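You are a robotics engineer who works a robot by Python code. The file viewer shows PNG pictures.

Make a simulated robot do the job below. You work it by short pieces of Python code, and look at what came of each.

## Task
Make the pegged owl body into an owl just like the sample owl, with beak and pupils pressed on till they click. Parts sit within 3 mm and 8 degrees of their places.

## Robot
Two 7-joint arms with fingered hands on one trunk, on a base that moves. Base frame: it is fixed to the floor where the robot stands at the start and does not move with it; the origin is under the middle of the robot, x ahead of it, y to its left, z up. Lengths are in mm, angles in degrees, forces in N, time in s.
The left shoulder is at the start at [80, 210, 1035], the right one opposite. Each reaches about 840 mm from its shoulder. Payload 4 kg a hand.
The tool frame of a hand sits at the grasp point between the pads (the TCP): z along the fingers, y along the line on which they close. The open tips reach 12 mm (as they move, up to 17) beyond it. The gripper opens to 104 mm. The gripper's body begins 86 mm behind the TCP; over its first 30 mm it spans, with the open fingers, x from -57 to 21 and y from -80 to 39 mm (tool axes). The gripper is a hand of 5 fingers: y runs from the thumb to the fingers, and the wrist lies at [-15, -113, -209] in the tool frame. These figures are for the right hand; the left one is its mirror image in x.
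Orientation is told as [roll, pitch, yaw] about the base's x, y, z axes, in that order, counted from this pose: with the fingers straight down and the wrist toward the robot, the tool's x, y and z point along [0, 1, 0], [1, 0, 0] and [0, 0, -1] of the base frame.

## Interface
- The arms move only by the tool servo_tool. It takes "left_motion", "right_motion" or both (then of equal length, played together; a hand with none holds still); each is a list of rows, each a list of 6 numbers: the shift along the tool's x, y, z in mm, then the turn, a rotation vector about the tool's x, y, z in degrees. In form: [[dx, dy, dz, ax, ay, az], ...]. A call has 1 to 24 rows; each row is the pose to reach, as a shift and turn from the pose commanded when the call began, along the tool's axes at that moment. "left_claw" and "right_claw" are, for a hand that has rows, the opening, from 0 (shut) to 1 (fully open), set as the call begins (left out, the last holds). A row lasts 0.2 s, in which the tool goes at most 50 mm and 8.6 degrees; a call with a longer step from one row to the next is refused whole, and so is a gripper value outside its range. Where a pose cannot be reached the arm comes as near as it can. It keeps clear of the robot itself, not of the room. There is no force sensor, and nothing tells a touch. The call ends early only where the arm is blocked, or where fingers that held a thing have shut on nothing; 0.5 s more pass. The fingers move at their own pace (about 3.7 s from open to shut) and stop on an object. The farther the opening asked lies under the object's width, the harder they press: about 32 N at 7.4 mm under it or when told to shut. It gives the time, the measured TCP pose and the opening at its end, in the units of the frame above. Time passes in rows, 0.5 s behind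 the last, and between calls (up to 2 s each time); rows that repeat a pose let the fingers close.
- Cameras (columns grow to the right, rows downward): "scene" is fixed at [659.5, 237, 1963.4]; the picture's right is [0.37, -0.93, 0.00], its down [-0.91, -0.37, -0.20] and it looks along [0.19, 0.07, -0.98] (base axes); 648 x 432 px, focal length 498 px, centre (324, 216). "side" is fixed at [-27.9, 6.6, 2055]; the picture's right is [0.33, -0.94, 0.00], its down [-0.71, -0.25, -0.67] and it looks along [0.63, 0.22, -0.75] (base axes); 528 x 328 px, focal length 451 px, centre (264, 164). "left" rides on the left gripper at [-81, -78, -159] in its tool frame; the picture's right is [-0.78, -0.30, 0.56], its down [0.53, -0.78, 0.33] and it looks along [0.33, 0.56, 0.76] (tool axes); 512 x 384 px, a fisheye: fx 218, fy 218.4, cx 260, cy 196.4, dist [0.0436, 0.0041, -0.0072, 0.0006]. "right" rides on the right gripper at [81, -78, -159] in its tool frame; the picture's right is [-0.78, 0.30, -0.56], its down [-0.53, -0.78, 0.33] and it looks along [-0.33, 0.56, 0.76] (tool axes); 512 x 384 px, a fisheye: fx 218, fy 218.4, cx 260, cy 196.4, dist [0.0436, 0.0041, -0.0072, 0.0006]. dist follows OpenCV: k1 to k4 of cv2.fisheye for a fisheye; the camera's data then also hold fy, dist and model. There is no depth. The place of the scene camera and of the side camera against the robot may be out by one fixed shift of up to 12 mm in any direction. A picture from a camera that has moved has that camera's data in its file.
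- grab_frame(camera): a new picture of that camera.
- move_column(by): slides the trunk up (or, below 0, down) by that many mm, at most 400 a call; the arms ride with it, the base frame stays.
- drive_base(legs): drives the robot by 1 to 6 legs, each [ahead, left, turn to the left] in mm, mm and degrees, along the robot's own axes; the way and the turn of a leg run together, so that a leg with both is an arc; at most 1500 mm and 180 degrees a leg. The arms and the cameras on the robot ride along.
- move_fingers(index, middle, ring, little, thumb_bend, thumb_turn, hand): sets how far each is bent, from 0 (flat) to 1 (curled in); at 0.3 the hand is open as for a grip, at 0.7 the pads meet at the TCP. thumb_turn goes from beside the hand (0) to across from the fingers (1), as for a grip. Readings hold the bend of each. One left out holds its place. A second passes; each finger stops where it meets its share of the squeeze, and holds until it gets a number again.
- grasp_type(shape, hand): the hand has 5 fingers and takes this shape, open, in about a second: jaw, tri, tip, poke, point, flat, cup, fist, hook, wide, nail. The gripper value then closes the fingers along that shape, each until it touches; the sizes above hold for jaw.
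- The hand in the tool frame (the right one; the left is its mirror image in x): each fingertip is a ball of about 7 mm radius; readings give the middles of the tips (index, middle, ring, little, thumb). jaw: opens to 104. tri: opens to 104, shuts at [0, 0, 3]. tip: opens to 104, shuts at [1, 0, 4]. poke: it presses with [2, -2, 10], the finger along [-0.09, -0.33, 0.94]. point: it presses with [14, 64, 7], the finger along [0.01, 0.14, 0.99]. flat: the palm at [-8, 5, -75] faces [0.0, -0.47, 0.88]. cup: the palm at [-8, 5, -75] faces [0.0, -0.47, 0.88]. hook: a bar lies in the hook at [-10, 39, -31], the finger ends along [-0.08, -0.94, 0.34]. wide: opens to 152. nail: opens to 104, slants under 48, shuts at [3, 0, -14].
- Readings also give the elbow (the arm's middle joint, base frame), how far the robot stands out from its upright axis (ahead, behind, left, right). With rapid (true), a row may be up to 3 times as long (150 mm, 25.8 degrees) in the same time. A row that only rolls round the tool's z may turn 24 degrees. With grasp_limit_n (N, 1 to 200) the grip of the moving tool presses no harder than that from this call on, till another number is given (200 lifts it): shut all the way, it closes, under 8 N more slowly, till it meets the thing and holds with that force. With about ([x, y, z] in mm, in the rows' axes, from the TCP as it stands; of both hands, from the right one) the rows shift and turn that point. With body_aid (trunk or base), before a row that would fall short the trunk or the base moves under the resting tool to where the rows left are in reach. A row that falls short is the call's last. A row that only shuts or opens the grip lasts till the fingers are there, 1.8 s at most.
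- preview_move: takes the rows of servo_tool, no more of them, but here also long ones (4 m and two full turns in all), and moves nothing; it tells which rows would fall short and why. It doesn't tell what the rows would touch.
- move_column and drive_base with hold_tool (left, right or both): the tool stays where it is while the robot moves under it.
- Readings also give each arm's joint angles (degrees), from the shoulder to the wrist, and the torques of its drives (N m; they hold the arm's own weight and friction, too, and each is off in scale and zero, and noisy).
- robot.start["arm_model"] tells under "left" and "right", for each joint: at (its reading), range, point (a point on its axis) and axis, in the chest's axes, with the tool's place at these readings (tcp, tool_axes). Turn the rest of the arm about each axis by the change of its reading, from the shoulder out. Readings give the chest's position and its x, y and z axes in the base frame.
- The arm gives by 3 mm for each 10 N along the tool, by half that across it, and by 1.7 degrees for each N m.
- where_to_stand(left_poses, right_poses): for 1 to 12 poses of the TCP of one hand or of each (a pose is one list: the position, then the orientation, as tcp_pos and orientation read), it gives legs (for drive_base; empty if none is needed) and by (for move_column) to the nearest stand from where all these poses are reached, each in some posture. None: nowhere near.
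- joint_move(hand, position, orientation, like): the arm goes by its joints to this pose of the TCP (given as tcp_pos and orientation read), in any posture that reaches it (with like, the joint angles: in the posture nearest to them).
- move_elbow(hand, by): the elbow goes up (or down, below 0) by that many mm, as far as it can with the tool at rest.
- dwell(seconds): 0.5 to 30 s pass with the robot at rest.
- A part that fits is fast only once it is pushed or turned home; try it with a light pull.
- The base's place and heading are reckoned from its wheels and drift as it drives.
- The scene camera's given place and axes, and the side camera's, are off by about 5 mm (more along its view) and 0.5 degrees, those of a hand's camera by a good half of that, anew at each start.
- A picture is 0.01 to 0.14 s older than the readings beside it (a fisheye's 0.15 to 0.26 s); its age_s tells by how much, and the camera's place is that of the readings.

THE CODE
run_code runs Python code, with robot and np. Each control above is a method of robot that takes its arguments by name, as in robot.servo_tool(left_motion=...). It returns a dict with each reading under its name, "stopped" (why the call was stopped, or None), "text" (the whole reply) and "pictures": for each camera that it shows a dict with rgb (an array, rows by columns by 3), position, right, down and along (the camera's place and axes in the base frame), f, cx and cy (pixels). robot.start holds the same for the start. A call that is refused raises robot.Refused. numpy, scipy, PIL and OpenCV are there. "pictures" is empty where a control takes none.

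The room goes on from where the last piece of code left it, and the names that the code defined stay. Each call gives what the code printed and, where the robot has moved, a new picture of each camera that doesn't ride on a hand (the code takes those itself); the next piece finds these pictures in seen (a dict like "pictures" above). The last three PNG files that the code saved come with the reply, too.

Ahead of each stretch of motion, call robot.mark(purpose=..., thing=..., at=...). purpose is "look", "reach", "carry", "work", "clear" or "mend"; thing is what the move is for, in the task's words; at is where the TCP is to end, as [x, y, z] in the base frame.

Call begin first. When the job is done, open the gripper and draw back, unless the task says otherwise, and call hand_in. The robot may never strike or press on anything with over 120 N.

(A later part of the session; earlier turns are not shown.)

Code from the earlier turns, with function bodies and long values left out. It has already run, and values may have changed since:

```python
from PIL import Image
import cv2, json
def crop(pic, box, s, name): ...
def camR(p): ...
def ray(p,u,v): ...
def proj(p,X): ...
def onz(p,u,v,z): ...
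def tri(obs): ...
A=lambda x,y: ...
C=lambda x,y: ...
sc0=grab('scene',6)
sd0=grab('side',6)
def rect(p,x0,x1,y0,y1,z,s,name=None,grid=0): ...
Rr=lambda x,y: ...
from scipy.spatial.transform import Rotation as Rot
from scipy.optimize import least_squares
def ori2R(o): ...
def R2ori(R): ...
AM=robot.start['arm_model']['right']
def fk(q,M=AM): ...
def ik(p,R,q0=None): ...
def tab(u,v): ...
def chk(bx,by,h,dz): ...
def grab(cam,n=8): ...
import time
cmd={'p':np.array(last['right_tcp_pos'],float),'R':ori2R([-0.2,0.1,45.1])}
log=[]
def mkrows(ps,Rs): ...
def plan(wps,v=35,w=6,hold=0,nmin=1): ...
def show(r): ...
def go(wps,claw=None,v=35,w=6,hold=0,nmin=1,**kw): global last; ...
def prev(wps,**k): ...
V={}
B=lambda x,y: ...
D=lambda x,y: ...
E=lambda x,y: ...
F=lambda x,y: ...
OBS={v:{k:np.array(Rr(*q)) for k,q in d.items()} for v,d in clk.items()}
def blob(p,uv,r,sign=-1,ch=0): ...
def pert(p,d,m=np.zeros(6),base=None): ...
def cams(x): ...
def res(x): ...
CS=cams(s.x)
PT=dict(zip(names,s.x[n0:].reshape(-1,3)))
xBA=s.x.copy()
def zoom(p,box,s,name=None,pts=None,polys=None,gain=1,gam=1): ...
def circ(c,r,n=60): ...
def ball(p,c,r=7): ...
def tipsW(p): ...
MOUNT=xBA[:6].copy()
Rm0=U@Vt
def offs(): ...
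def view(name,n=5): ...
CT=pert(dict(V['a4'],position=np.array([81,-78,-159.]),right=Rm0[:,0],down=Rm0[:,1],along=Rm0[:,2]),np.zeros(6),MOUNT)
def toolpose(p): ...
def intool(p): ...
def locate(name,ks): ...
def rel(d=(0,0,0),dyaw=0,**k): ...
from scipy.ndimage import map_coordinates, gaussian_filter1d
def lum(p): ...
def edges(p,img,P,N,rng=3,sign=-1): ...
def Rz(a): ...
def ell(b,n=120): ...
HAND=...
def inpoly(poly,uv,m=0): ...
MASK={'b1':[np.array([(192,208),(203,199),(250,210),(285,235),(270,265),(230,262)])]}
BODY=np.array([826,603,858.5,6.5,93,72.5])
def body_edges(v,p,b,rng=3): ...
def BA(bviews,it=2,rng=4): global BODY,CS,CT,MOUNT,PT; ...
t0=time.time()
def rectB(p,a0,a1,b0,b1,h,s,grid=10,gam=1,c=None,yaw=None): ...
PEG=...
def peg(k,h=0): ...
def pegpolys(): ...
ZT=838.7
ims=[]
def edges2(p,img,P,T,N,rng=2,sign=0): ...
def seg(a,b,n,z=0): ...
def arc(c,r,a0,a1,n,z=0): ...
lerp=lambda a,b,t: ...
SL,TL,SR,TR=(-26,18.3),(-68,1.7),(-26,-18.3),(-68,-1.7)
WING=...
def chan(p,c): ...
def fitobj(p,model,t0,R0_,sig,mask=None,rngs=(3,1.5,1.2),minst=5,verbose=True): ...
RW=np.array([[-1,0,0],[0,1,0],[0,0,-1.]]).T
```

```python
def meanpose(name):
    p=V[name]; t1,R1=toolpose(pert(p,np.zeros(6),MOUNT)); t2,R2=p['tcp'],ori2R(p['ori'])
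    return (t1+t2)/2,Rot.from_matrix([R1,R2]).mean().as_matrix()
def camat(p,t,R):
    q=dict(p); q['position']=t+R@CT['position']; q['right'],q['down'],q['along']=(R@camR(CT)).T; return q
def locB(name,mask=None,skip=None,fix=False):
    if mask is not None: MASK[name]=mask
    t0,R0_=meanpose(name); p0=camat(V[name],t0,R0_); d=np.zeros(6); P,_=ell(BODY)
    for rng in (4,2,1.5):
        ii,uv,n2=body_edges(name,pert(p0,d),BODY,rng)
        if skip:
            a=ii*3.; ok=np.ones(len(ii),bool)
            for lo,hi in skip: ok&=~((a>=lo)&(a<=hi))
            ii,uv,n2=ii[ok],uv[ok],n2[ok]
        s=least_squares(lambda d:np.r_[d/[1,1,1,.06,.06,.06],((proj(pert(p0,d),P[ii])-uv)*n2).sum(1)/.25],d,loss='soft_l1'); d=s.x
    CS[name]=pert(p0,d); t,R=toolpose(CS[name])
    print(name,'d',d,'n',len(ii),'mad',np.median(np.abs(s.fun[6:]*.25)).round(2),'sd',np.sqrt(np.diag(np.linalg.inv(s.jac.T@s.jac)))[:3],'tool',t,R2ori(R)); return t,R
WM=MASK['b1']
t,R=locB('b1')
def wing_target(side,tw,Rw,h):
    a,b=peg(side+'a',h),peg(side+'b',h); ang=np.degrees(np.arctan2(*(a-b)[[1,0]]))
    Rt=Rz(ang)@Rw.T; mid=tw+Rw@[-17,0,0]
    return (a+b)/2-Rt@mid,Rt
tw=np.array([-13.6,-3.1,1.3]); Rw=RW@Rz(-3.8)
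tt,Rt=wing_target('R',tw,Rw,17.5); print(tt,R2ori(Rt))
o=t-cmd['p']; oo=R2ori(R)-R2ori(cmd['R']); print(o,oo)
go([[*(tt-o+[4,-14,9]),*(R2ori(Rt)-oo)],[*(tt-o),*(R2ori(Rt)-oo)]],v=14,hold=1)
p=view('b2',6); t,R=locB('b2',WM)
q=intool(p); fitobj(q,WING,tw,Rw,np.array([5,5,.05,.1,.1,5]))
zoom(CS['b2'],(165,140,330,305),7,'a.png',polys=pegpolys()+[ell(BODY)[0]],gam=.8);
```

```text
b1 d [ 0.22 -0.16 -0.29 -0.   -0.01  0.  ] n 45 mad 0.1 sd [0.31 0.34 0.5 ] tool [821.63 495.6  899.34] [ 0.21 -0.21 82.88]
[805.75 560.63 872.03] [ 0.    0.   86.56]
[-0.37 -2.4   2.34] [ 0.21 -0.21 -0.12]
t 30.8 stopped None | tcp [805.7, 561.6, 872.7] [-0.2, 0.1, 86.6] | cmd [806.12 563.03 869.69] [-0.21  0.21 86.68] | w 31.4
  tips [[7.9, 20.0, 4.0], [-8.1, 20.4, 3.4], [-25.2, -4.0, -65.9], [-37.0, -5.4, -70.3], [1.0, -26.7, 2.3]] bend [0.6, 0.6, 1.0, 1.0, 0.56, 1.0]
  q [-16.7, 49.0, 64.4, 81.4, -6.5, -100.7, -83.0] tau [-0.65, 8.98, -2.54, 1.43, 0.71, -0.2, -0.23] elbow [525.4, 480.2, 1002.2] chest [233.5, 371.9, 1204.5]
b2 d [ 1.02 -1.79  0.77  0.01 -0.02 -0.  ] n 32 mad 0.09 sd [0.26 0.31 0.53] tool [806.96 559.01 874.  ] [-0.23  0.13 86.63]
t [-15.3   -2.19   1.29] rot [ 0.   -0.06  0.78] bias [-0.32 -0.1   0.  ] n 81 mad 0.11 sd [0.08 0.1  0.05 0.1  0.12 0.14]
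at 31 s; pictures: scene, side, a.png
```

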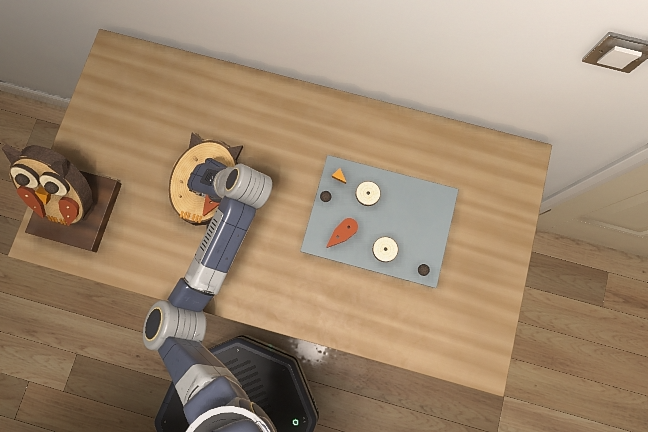

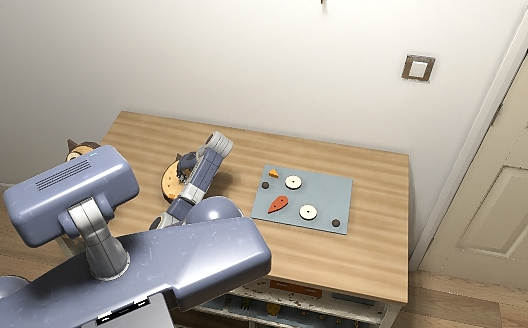

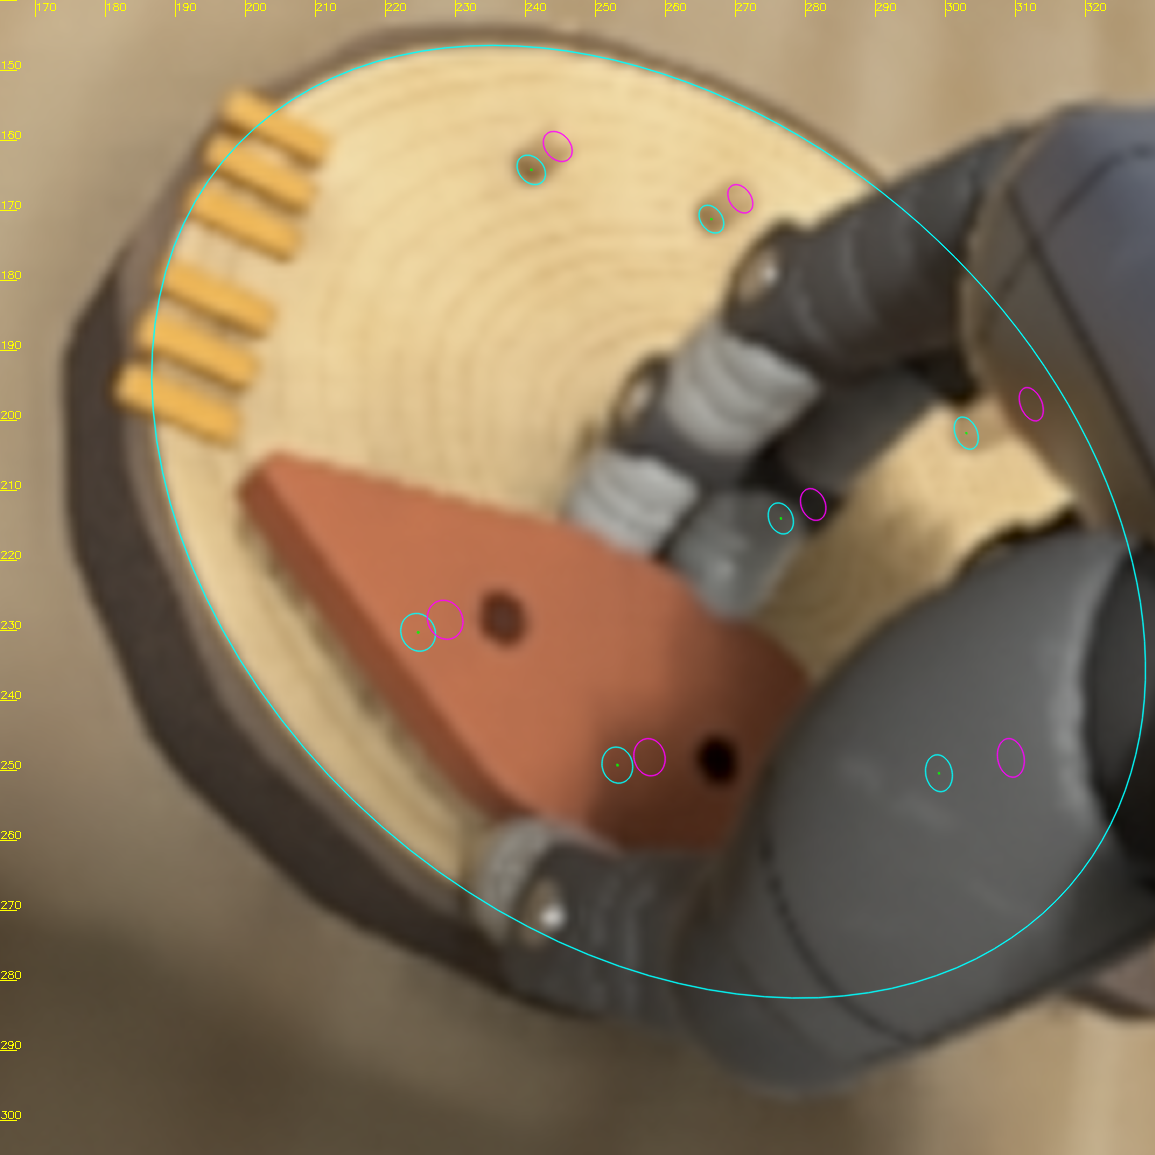

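```python
def fk2(q,M=AM):
    R=np.eye(3); t=np.zeros(3); pts=[]; ax=[]
    for i in range(7):
        a=np.array(M['axis'][i]); a=a/np.linalg.norm(a); p=np.array(M['point'][i])
        pts.append(R@p+t); ax.append(R@a)
        Ri=cv2.Rodrigues(a*np.radians(q[i]-M['at'][i]))[0]; t=R@(p-Ri@p)+t; R=R@Ri
    return R@np.array(M['tcp'])+t, R@np.array(M['tool_axes']).T, np.array(pts),np.array(ax)
def regress(q):
    p,R,pts,ax=fk2(q); cols=[]
    for c,n in ((pts[3],3),(pts[5],5),(p+R@[-15,-55,-130],7),(p,7)):
        cols.append([ax[i]@np.cross((c-pts[i])/1000,[0,0,1]) if i<n else 0 for i in range(7)])
    return np.array(cols).T
qp=np.array([-54.3,70,29.2,87.6,-50.1,-106.6,-.7])
for c,o,rd in log:
    q=np.array(rd['right_joint angles']); G=regress(q); print(rd['time'],G[1],'dq',(q-qp)[1:5],'tau',rd['right_joint torques'][1:5]); qp=q
ims=[zoom(intool(V[v]),(190,185,295,285),6,gam=.7) for v in ('a8','a9','b1','b2')]
Image.fromarray(np.vstack([np.hstack(ims[:2]),np.hstack(ims[2:])])).save('a.png')
crop(V['b2'],(0,0,512,384),2.5,'b.png')
```

```text
12.0 [0.23 0.21 0.25 0.3 ] dq [-18.   39.4  19.9  21.8] tau [8.75, -3.74, 2.02, 0.74]
15.3 [0.23 0.25 0.31 0.36] dq [ -1.8   4.6 -13.   15.6] tau [10.33, -3.64, 1.89, 1.09]
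17.8 [0.25 0.42 0.47 0.51] dq [  9.4  -6.8 -32.6  -2.9] tau [13.15, -3.2, 2.19, 1.1]
19.3 [0.25 0.42 0.47 0.51] dq [-2.3  0.6 -1.7  1.5] tau [12.91, -2.87, 2.05, 1.12]
20.0 [0.25 0.42 0.47 0.51] dq [-0.2  0.1 -0.3  0.1] tau [12.98, -2.93, 2.24, 1.14]
20.6 [0.25 0.42 0.47 0.51] dq [-0.1  0.  -0.3  0.1] tau [13.08, -3.14, 2.13, 1.14]
21.2 [0.25 0.42 0.47 0.51] dq [-0.1  0.  -0.2  0.3] tau [10.78, -2.36, 2.06, 0.38]
24.1 [0.25 0.42 0.47 0.51] dq [ 0.  -0.1  0.1 -0.3] tau [11.92, -2.63, 1.31, 0.88]
25.3 [0.26 0.41 0.47 0.51] dq [ 2.8 -0.1  2.9 -2.2] tau [13.99, -3.35, 2.05, 0.99]
29.1 [0.23 0.31 0.36 0.4 ] dq [-9.6 -3.  24.3  9.2] tau [11.37, -3.21, 2.23, 0.99]
30.8 [0.22 0.32 0.38 0.42] dq [-1.1  0.5 -5.3  0.4] tau [8.98, -2.54, 1.43, 0.71]
at 31 s; pictures: a.png, b.png
```

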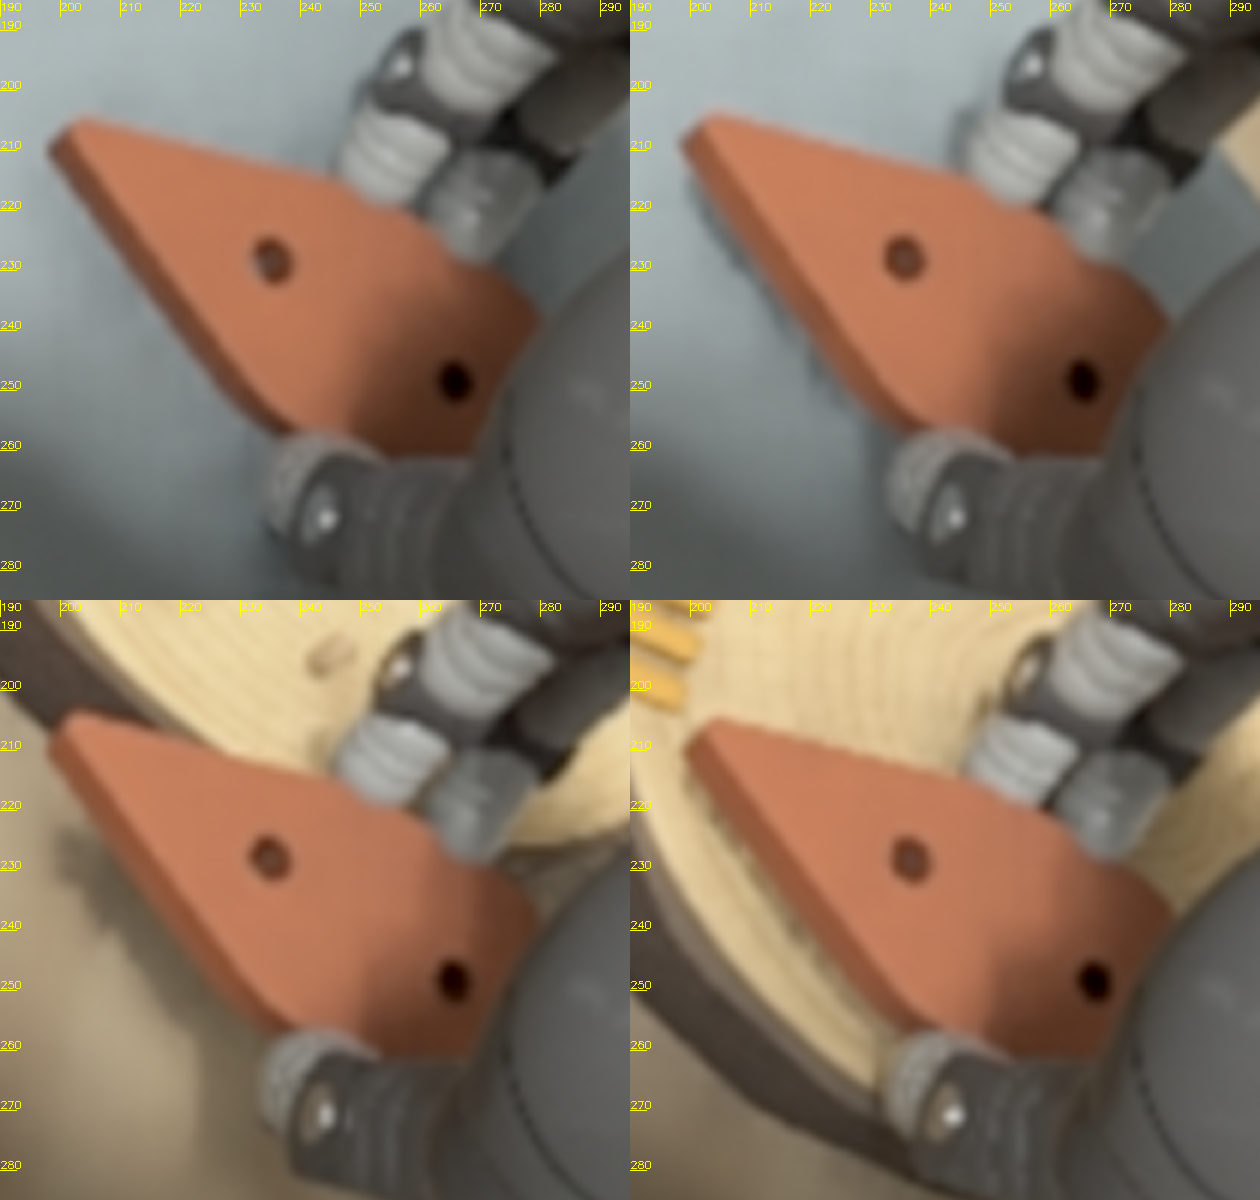

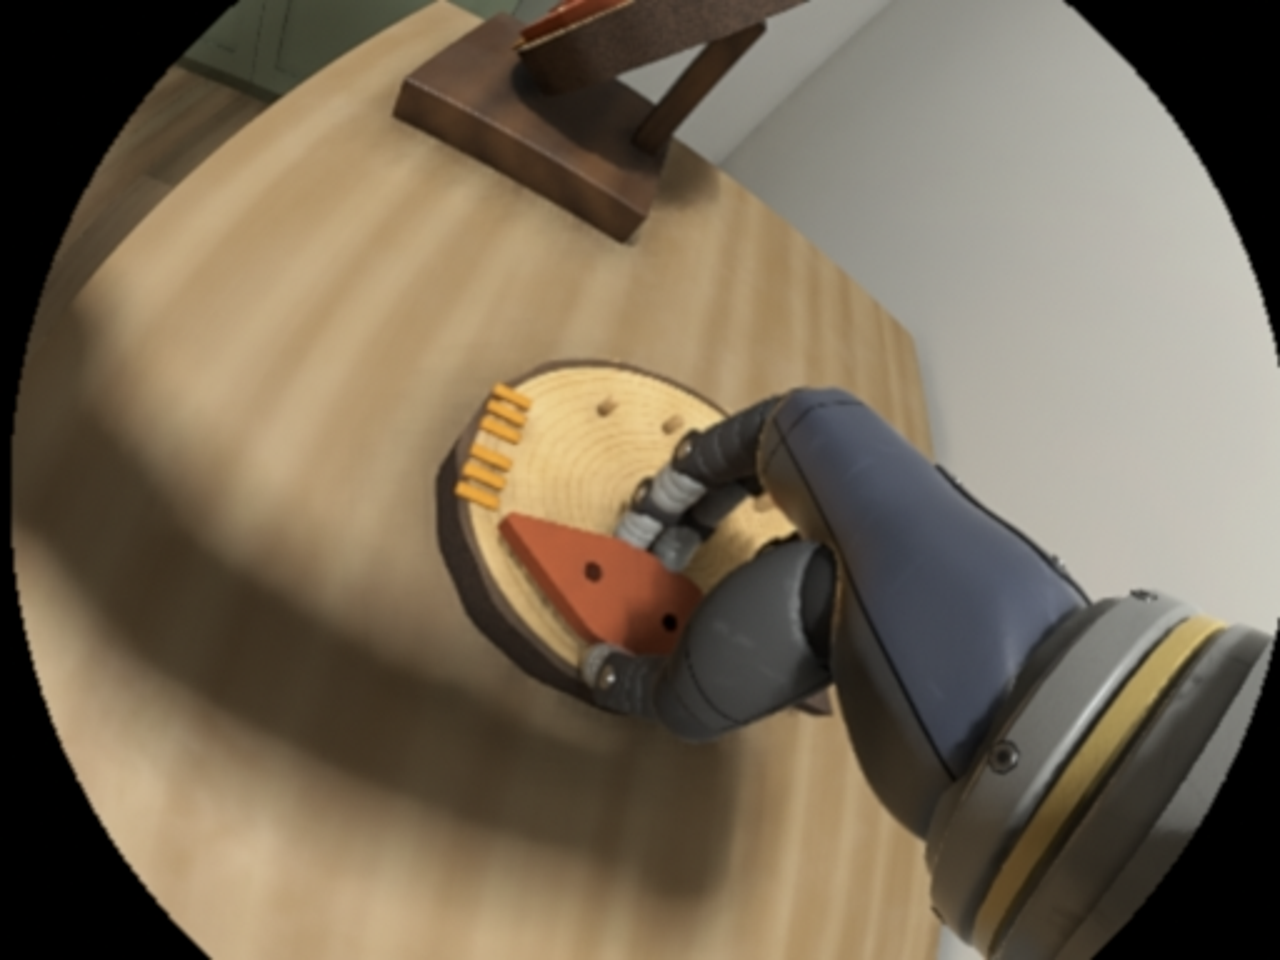

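```python
p=view('b2b',6)
print(V['b2']['position'],V['b2b']['position'],V['b2']['age_s'],V['b2b']['age_s'])
t,R=locB('b2b',WM)
q=intool(p); fitobj(q,WING,tw,Rw,np.array([5,5,.05,.1,.1,5]))
def shift(a,b,box):
    x0,y0,x1,y1=box; A_=lum(a)[y0:y1,x0:x1].astype(np.float32); B_=lum(b)[y0:y1,x0:x1].astype(np.float32)
    w=np.eye(2,3,dtype=np.float32); c,w=cv2.findTransformECC(A_,B_,w,cv2.MOTION_TRANSLATION,(3,100,1e-6),None,1); return w[:,2],round(c,3)
print(shift(V['b2'],V['b2b'],(150,10,290,110)))
sc1=grab('scene',3); sd1=grab('side',3)
print('body moved?',shift(sc0,sc1,(164,128,186,215)),shift(sc0,sc1,(185,128,245,158)),shift(sd0,sd1,(155,150,180,210)))
Image.fromarray(np.hstack([zoom(sc1,(160,125,260,235),7),zoom(sd1,(150,135,230,212),10)])).save('a.png')
```

```text
[ 720.1  487.3 1032.6] [ 720.1  487.3 1032.6] 0.215 0.215
b2b d [ 1.03 -1.79  0.76  0.01 -0.02 -0.  ] n 32 mad 0.1 sd [0.26 0.31 0.53] tool [806.97 559.01 873.99] [-0.23  0.13 86.63]
t [-15.29  -2.2    1.29] rot [ 0.   -0.05  0.77] bias [-0.31 -0.09  0.  ] n 81 mad 0.1 sd [0.08 0.09 0.05 0.1  0.12 0.14]
(array([-0., -0.], dtype=float32), 1.0)
body moved? (array([ 0.02, -0.01], dtype=float32), 0.999) (array([ 0.02, -0.05], dtype=float32), 0.985) (array([-0.38, -0.03], dtype=float32), 0.755)
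at 31 s; pictures: a.png
```

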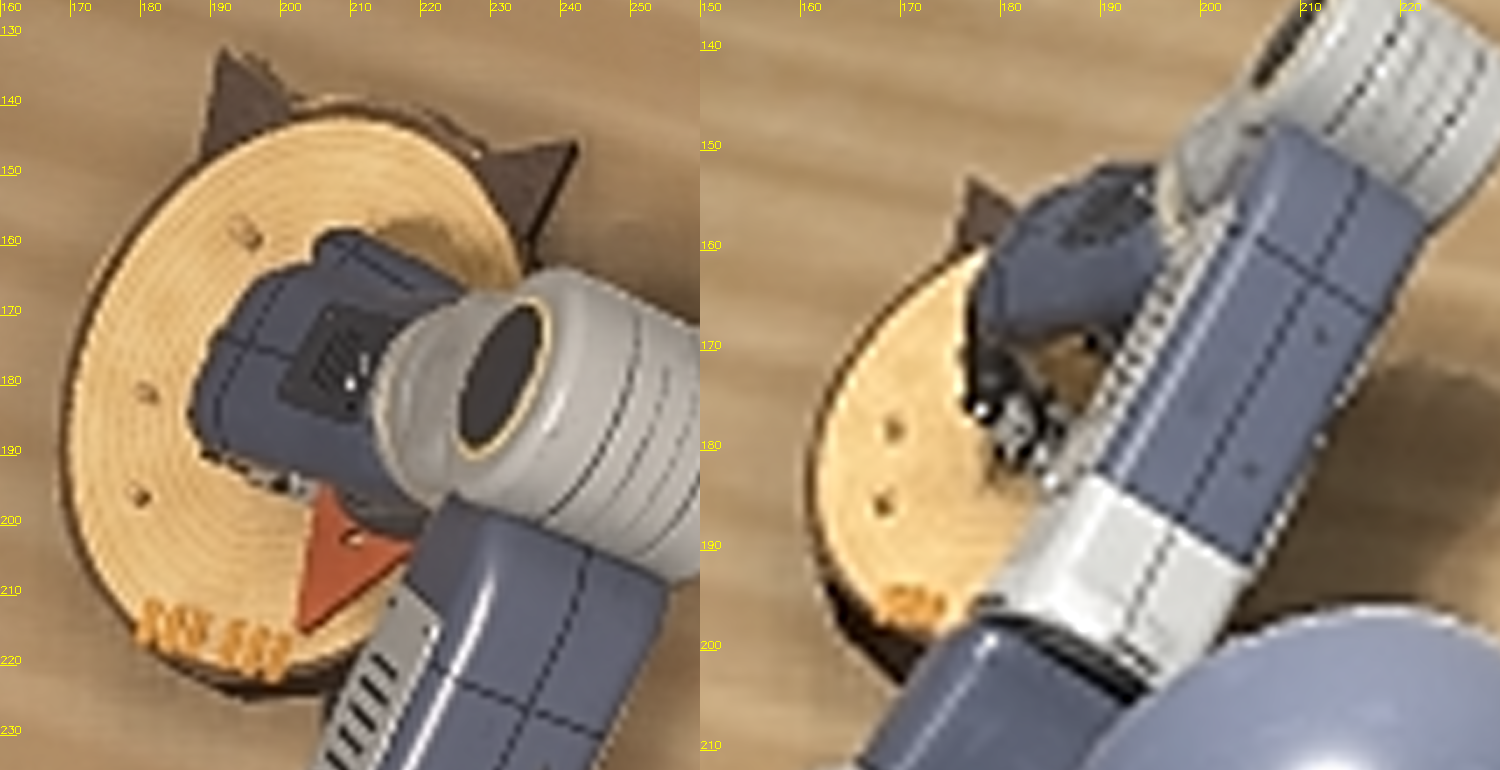

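```python
S1=dict(CS['sc'],rgb=sc1['rgb'])
t,R=toolpose(CS['b2'])
tw2,Rw2=fitobj(q,WING,tw,Rw,np.array([5,5,.05,.1,.1,5]))
WS=[(seg(lerp(SL,TL,.2),lerp(SL,TL,.9),20),'g',1,None),(seg(lerp(SR,TR,.9),lerp(SR,TR,.3),20),'g',1,None)]
for h in (14,17,20,23):
    z=BODY[2]+h
    a,Ra=fitobj(CS['b2'],WING,onz(CS['b2'],267.2,249,z),R@Rw2,np.array([5,5,.02,.1,.1,5]),verbose=False)
    b,Rb=fitobj(S1,WS,a,Ra,np.array([5,5,.02,.1,.1,.1]),verbose=False,rngs=(2,1.5))
    print(h,a-peg('Ra'),a+Ra@[-34,0,0]-peg('Rb'),'scene-hand',b-a)
# thicknesses from low-angle views
def wingpoly(a,Ra,dz=0):
    P=np.vstack([arc((2.5,0),20,-93,100,20)[0],[[*SL,0],[*TL,0],[*TR,0],[*SR,0]]])+[0,0,dz]; return P@Ra.T+a
Ra=Rz(-25.7); a=PT['w1a']
zoom(CS['a4'],(10,110,120,175),10,'a.png',polys=[wingpoly(a,Ra),wingpoly(a,Ra,-8)],gam=.6)
b2=BODY.copy(); b2[4:]+=3; b3=b2.copy(); b3[2]-=30
zoom(CS['a2'],(30,0,195,100),8,'b.png',polys=pegpolys()+[ell(BODY)[0],ell(b2)[0],ell(b3)[0]],gam=.7);
zoom(CS['a4'],(85,40,215,155),9,'c.png',polys=[circ(PT['d1'],28.5),circ(PT['d1']-[0,0,8],28.5)],gam=.7);
```

```text
t [-15.29  -2.2    1.29] rot [ 0.   -0.05  0.77] bias [-0.31 -0.09  0.  ] n 81 mad 0.1 sd [0.08 0.09 0.05 0.1  0.12 0.14]
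14 [ 4.75  1.78 14.  ] [ 4.69  1.2  13.84] scene-hand [-6.03 -0.36 -0.  ]
17 [ 3.94  0.29 17.01] [ 3.89 -0.17 16.8 ] scene-hand [-5.53  0.08 -0.  ]
20 [ 2.79 -0.99 20.  ] [ 2.74 -1.48 19.8 ] scene-hand [-4.67  0.48 -0.  ]
23 [ 1.42 -2.19 22.99] [ 1.36 -2.75 22.83] scene-hand [-3.56  0.84  0.  ]
at 31 s; pictures: a.png, b.png, c.png
```

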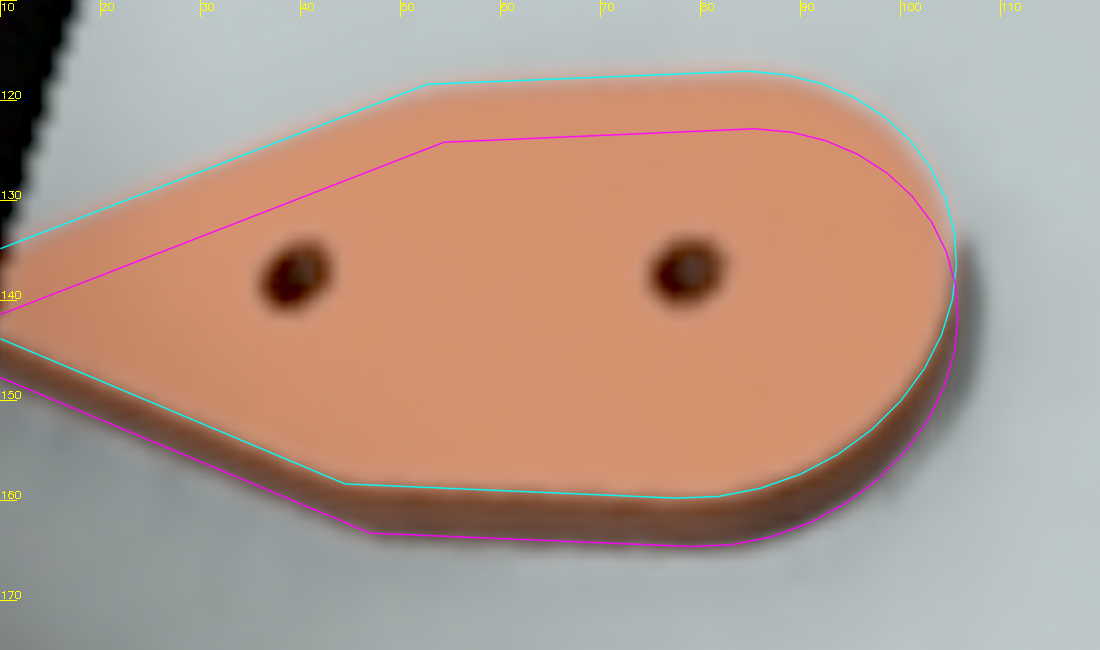

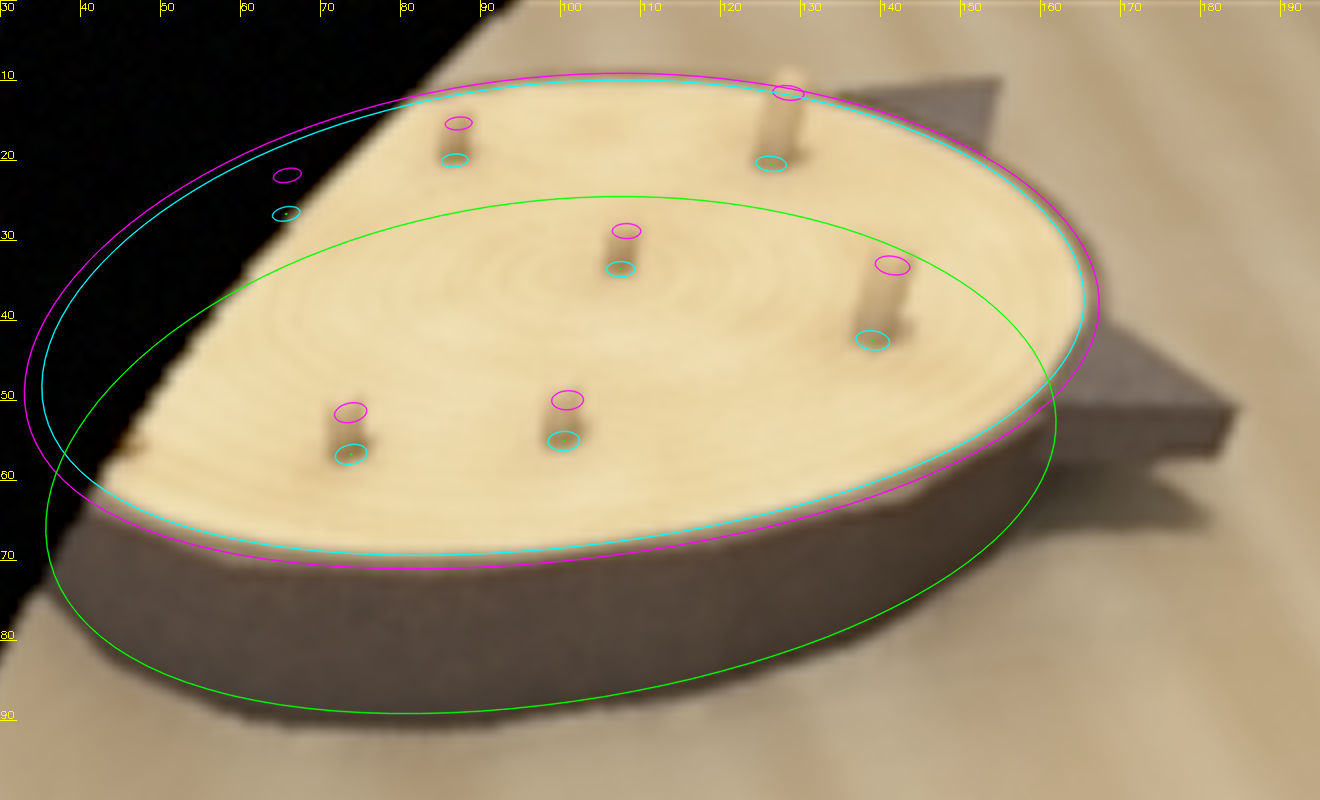

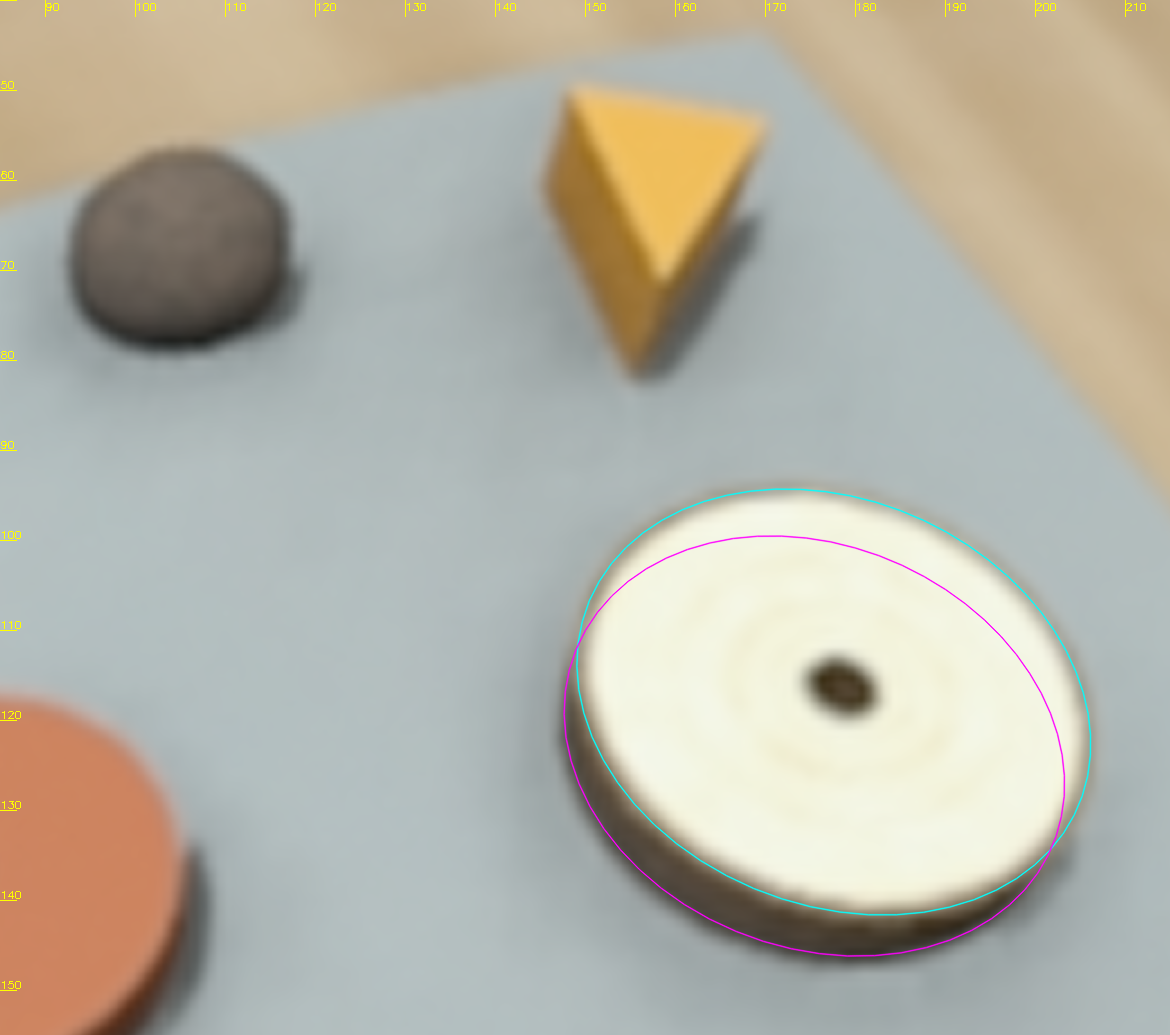

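```python
rel((-1.8,0.8,3.5),dyaw=-0.8,nmin=2,hold=2)
p=view('b3',6); t,R=locB('b3',WM)
q=intool(p); fitobj(q,WING,tw,Rw,np.array([5,5,.05,.1,.1,5]))
def wingerr(name,side,zs):
    t,R=toolpose(CS[name]); q=intool(V[name])
    for z in zs:
        t0=onz(q,*proj(q,tw)[0],z); a,Ra=fitobj(q,WING,t0,Rw,np.array([5,5,.02,.1,.1,5]),verbose=False)
        a=t+R@a; Ra=R@Ra; print('ztool',z,'a',a-peg(side+'a'),'b',a+Ra@[-34,0,0]-peg(side+'b'))
wingerr('b3','R',(1.3,0,-1.3))
zoom(CS['b3'],(165,140,330,305),7,'a.png',polys=pegpolys()+[ell(BODY)[0]],gam=.8);
```

```text
t 31.7 stopped None | tcp [802.5, 561.9, 873.5] [-0.2, 0.0, 86.1] | cmd [804.32 563.83 873.19] [-0.21  0.21 85.88] | w 31.4
  tips [[8.0, 21.6, 4.2], [-8.7, 21.2, 3.0], [-25.2, -4.0, -65.9], [-37.0, -5.4, -70.3], [1.0, -26.7, 2.3]] bend [0.59, 0.6, 1.0, 1.0, 0.56, 1.0]
  q [-17.4, 48.7, 64.6, 82.4, -6.4, -100.7, -82.3] tau [-0.13, 10.86, -3.24, 2.57, 1.07, -0.29, -0.22] elbow [521.5, 480.8, 1001.0] chest [233.2, 372.9, 1206.1]
b3 d [ 1.99  0.02 -0.68 -0.01 -0.01 -0.  ] n 31 mad 0.09 sd [0.24 0.29 0.51] tool [804.69 561.8  873.23] [-0.24  0.03 86.09]
t [-15.4   -2.24   1.28] rot [ 0.05 -0.04  0.09] bias [-0.21 -0.    0.  ] n 81 mad 0.12 sd [0.07 0.1  0.06 0.12 0.11 0.14]
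ztool 1.3 a [ 0.76  1.8  18.76] b [ 0.8   2.03 18.6 ]
ztool 0 a [ 0.2   1.25 20.06] b [ 0.23  1.47 19.91]
ztool -1.3 a [-0.39  0.73 21.35] b [-0.36  0.91 21.22]
at 32 s; pictures: scene, side, a.png
```

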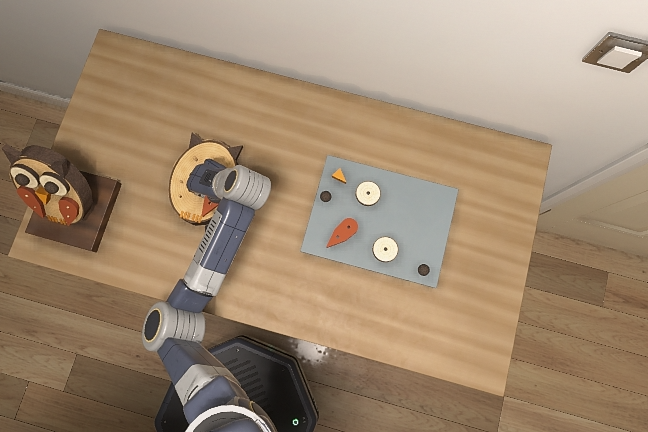

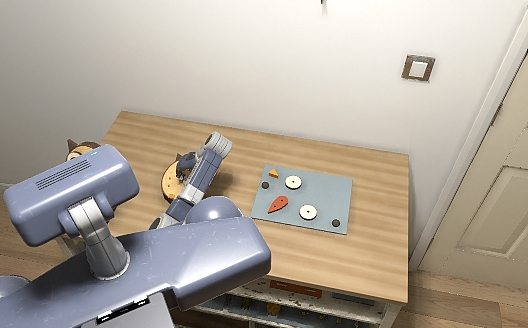

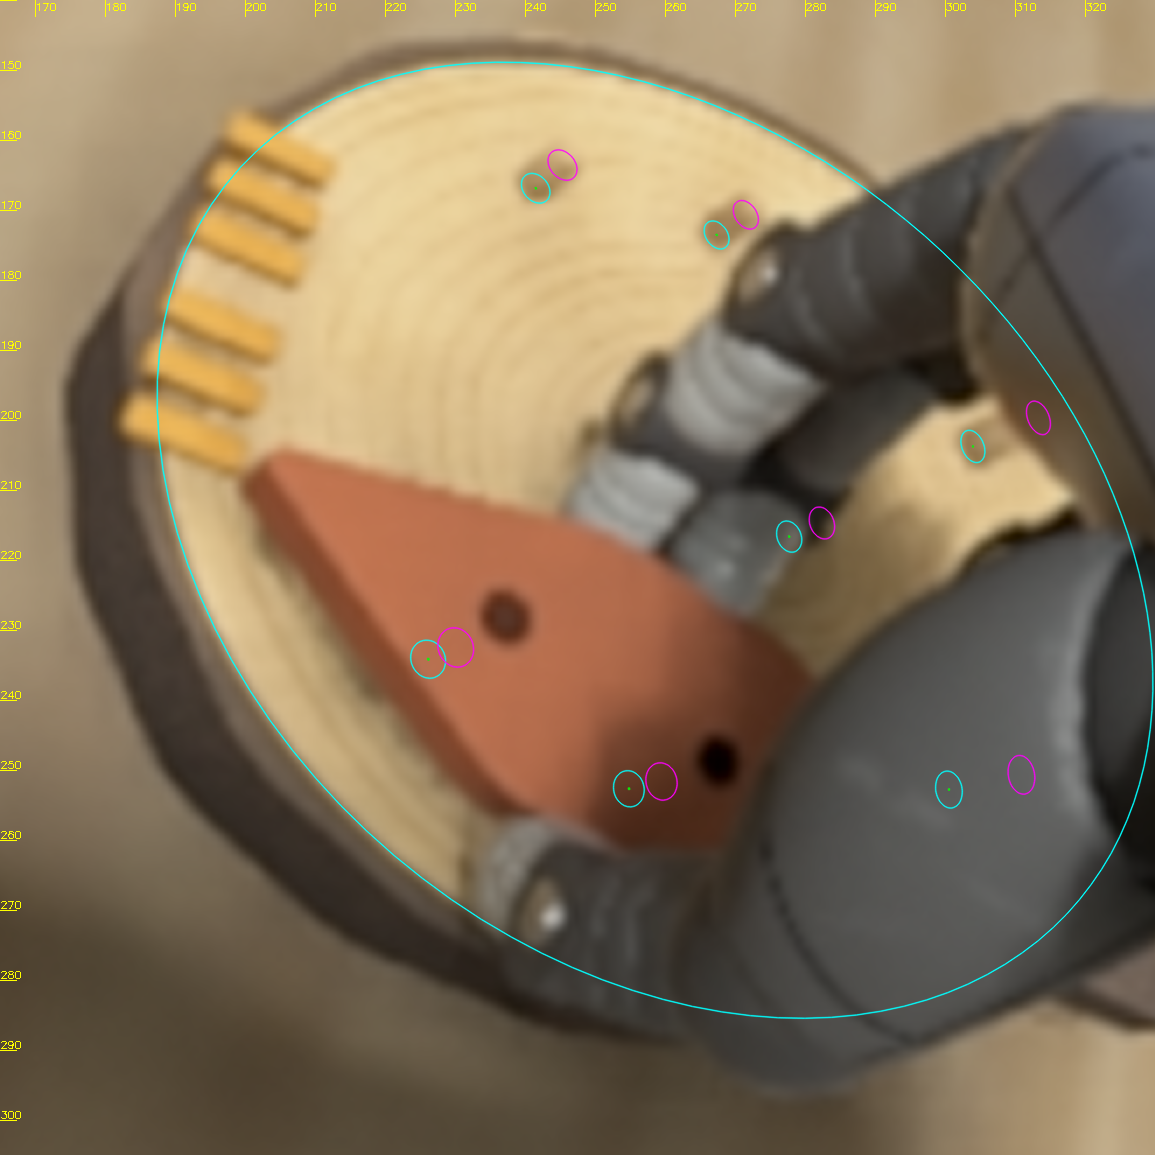

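```python
o=R2ori(cmd['R']); c=cmd['p'].copy()
go([[*(c+[-0.1,-1.1,-0.5]),*o],[*(c+[-0.1,-1.1,-7]),*o]],v=2,hold=2)
p=view('b4',6); t,R=locB('b4',WM)
wingerr('b4','R',(1.3,0,-1.3))
zoom(CS['b4'],(165,140,330,305),7,'a.png',polys=pegpolys()+[ell(BODY)[0]],gam=.8);
```

```text
t 33.3 stopped None | tcp [801.0, 559.9, 867.2] [-0.2, 0.1, 86.0] | cmd [804.22 562.73 866.19] [-0.21  0.21 85.88] | w 32.1
  tips [[8.0, 21.6, 4.2], [-8.9, 21.3, 3.4], [-25.2, -4.0, -65.9], [-37.0, -5.4, -70.3], [-0.3, -26.7, 3.4]] bend [0.59, 0.59, 1.0, 1.0, 0.55, 1.0]
  q [-17.6, 47.8, 65.0, 82.2, -5.8, -100.0, -82.7] tau [-0.28, 10.18, -2.62, 2.9, 0.88, -0.3, -0.22] elbow [520.2, 475.3, 999.8] chest [233.3, 373.0, 1206.2]
b4 d [ 2.47 -0.28 -0.74 -0.01 -0.02 -0.01] n 29 mad 0.08 sd [0.25 0.3  0.53] tool [804.3  559.51 866.78] [-0.31  0.11 86.04]
ztool 1.3 a [ 1.1   0.15 12.34] b [ 1.18  0.74 12.16]
ztool 0 a [ 0.5  -0.4  13.64] b [ 0.58  0.18 13.47]
ztool -1.3 a [-0.08 -0.94 14.93] b [-0.   -0.39 14.77]
at 33 s; pictures: scene, side, a.png
```

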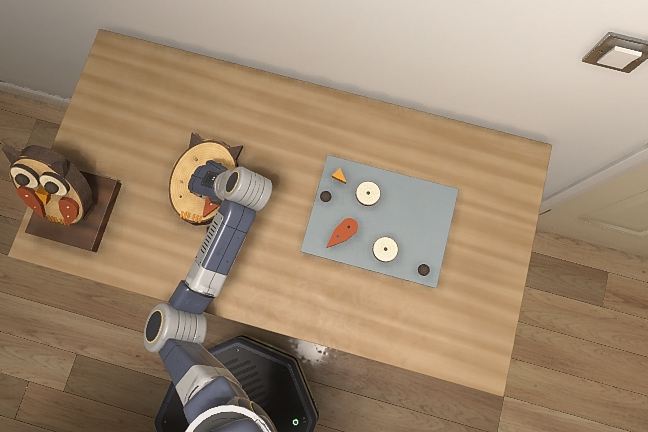

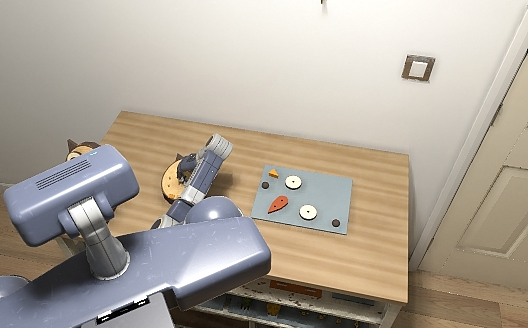

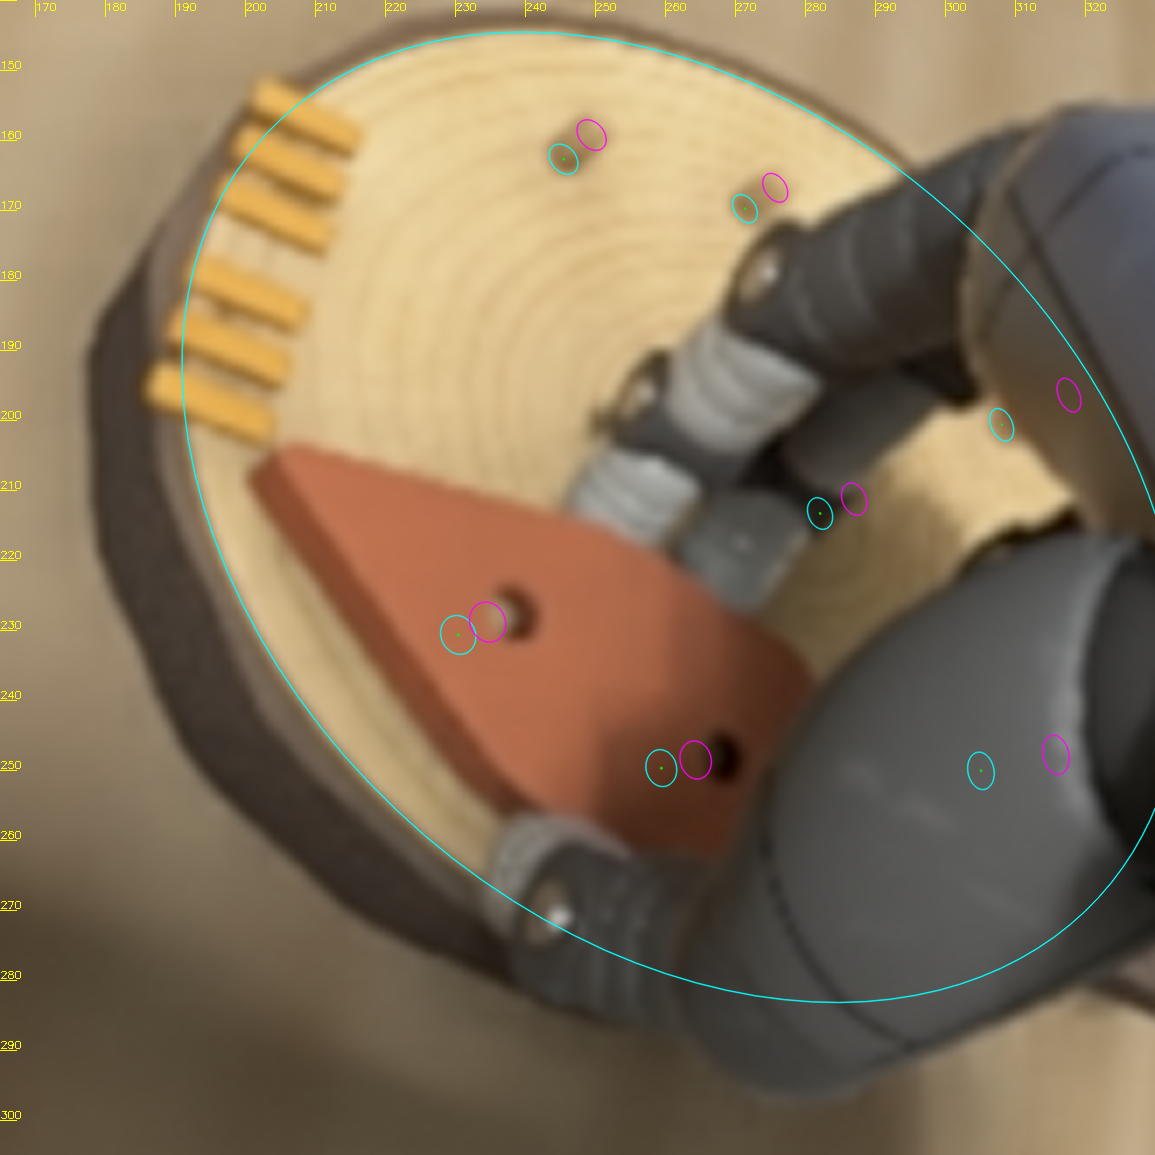

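```python
rel((0.5,0.2,-4.5),v=2,hold=1)
p=view('b5',6); t,R=locB('b5',WM)
zoom(CS['b5'],(165,140,330,305),7,'a.png',polys=[ell(BODY)[0]],gam=.8);
sc1=grab('scene',3)
print('body moved?',shift(sc0,sc1,(164,128,186,215)),shift(sc0,sc1,(185,128,245,158)))
```

```text
t 34.1 stopped None | tcp [803.6, 561.1, 865.5] [-0.3, -0.2, 86.1] | cmd [804.72 562.93 861.69] [-0.21  0.21 85.88] | w 32.2
  tips [[7.2, 19.8, 4.3], [-8.9, 21.3, 3.4], [-25.2, -4.0, -65.9], [-37.0, -5.4, -70.3], [-0.1, -26.8, 3.2]] bend [0.6, 0.59, 1.0, 1.0, 0.55, 1.0]
  q [-17.4, 47.7, 65.0, 81.6, -5.5, -99.6, -82.7] tau [0.05, 8.65, -2.37, 0.8, 0.47, -0.1, -0.3] elbow [519.6, 479.1, 998.6] chest [232.8, 371.6, 1204.8]
b5 d [ 1.23  0.2  -0.63 -0.01 -0.01 -0.01] n 29 mad 0.01 sd [0.24 0.29 0.51] tool [804.22 560.68 865.29] [-0.34 -0.11 86.13]
body moved? (array([0.02, 0.  ], dtype=float32), 0.998) (array([ 0.01, -0.02], dtype=float32), 0.998)
at 34 s; pictures: scene, side, a.png
```

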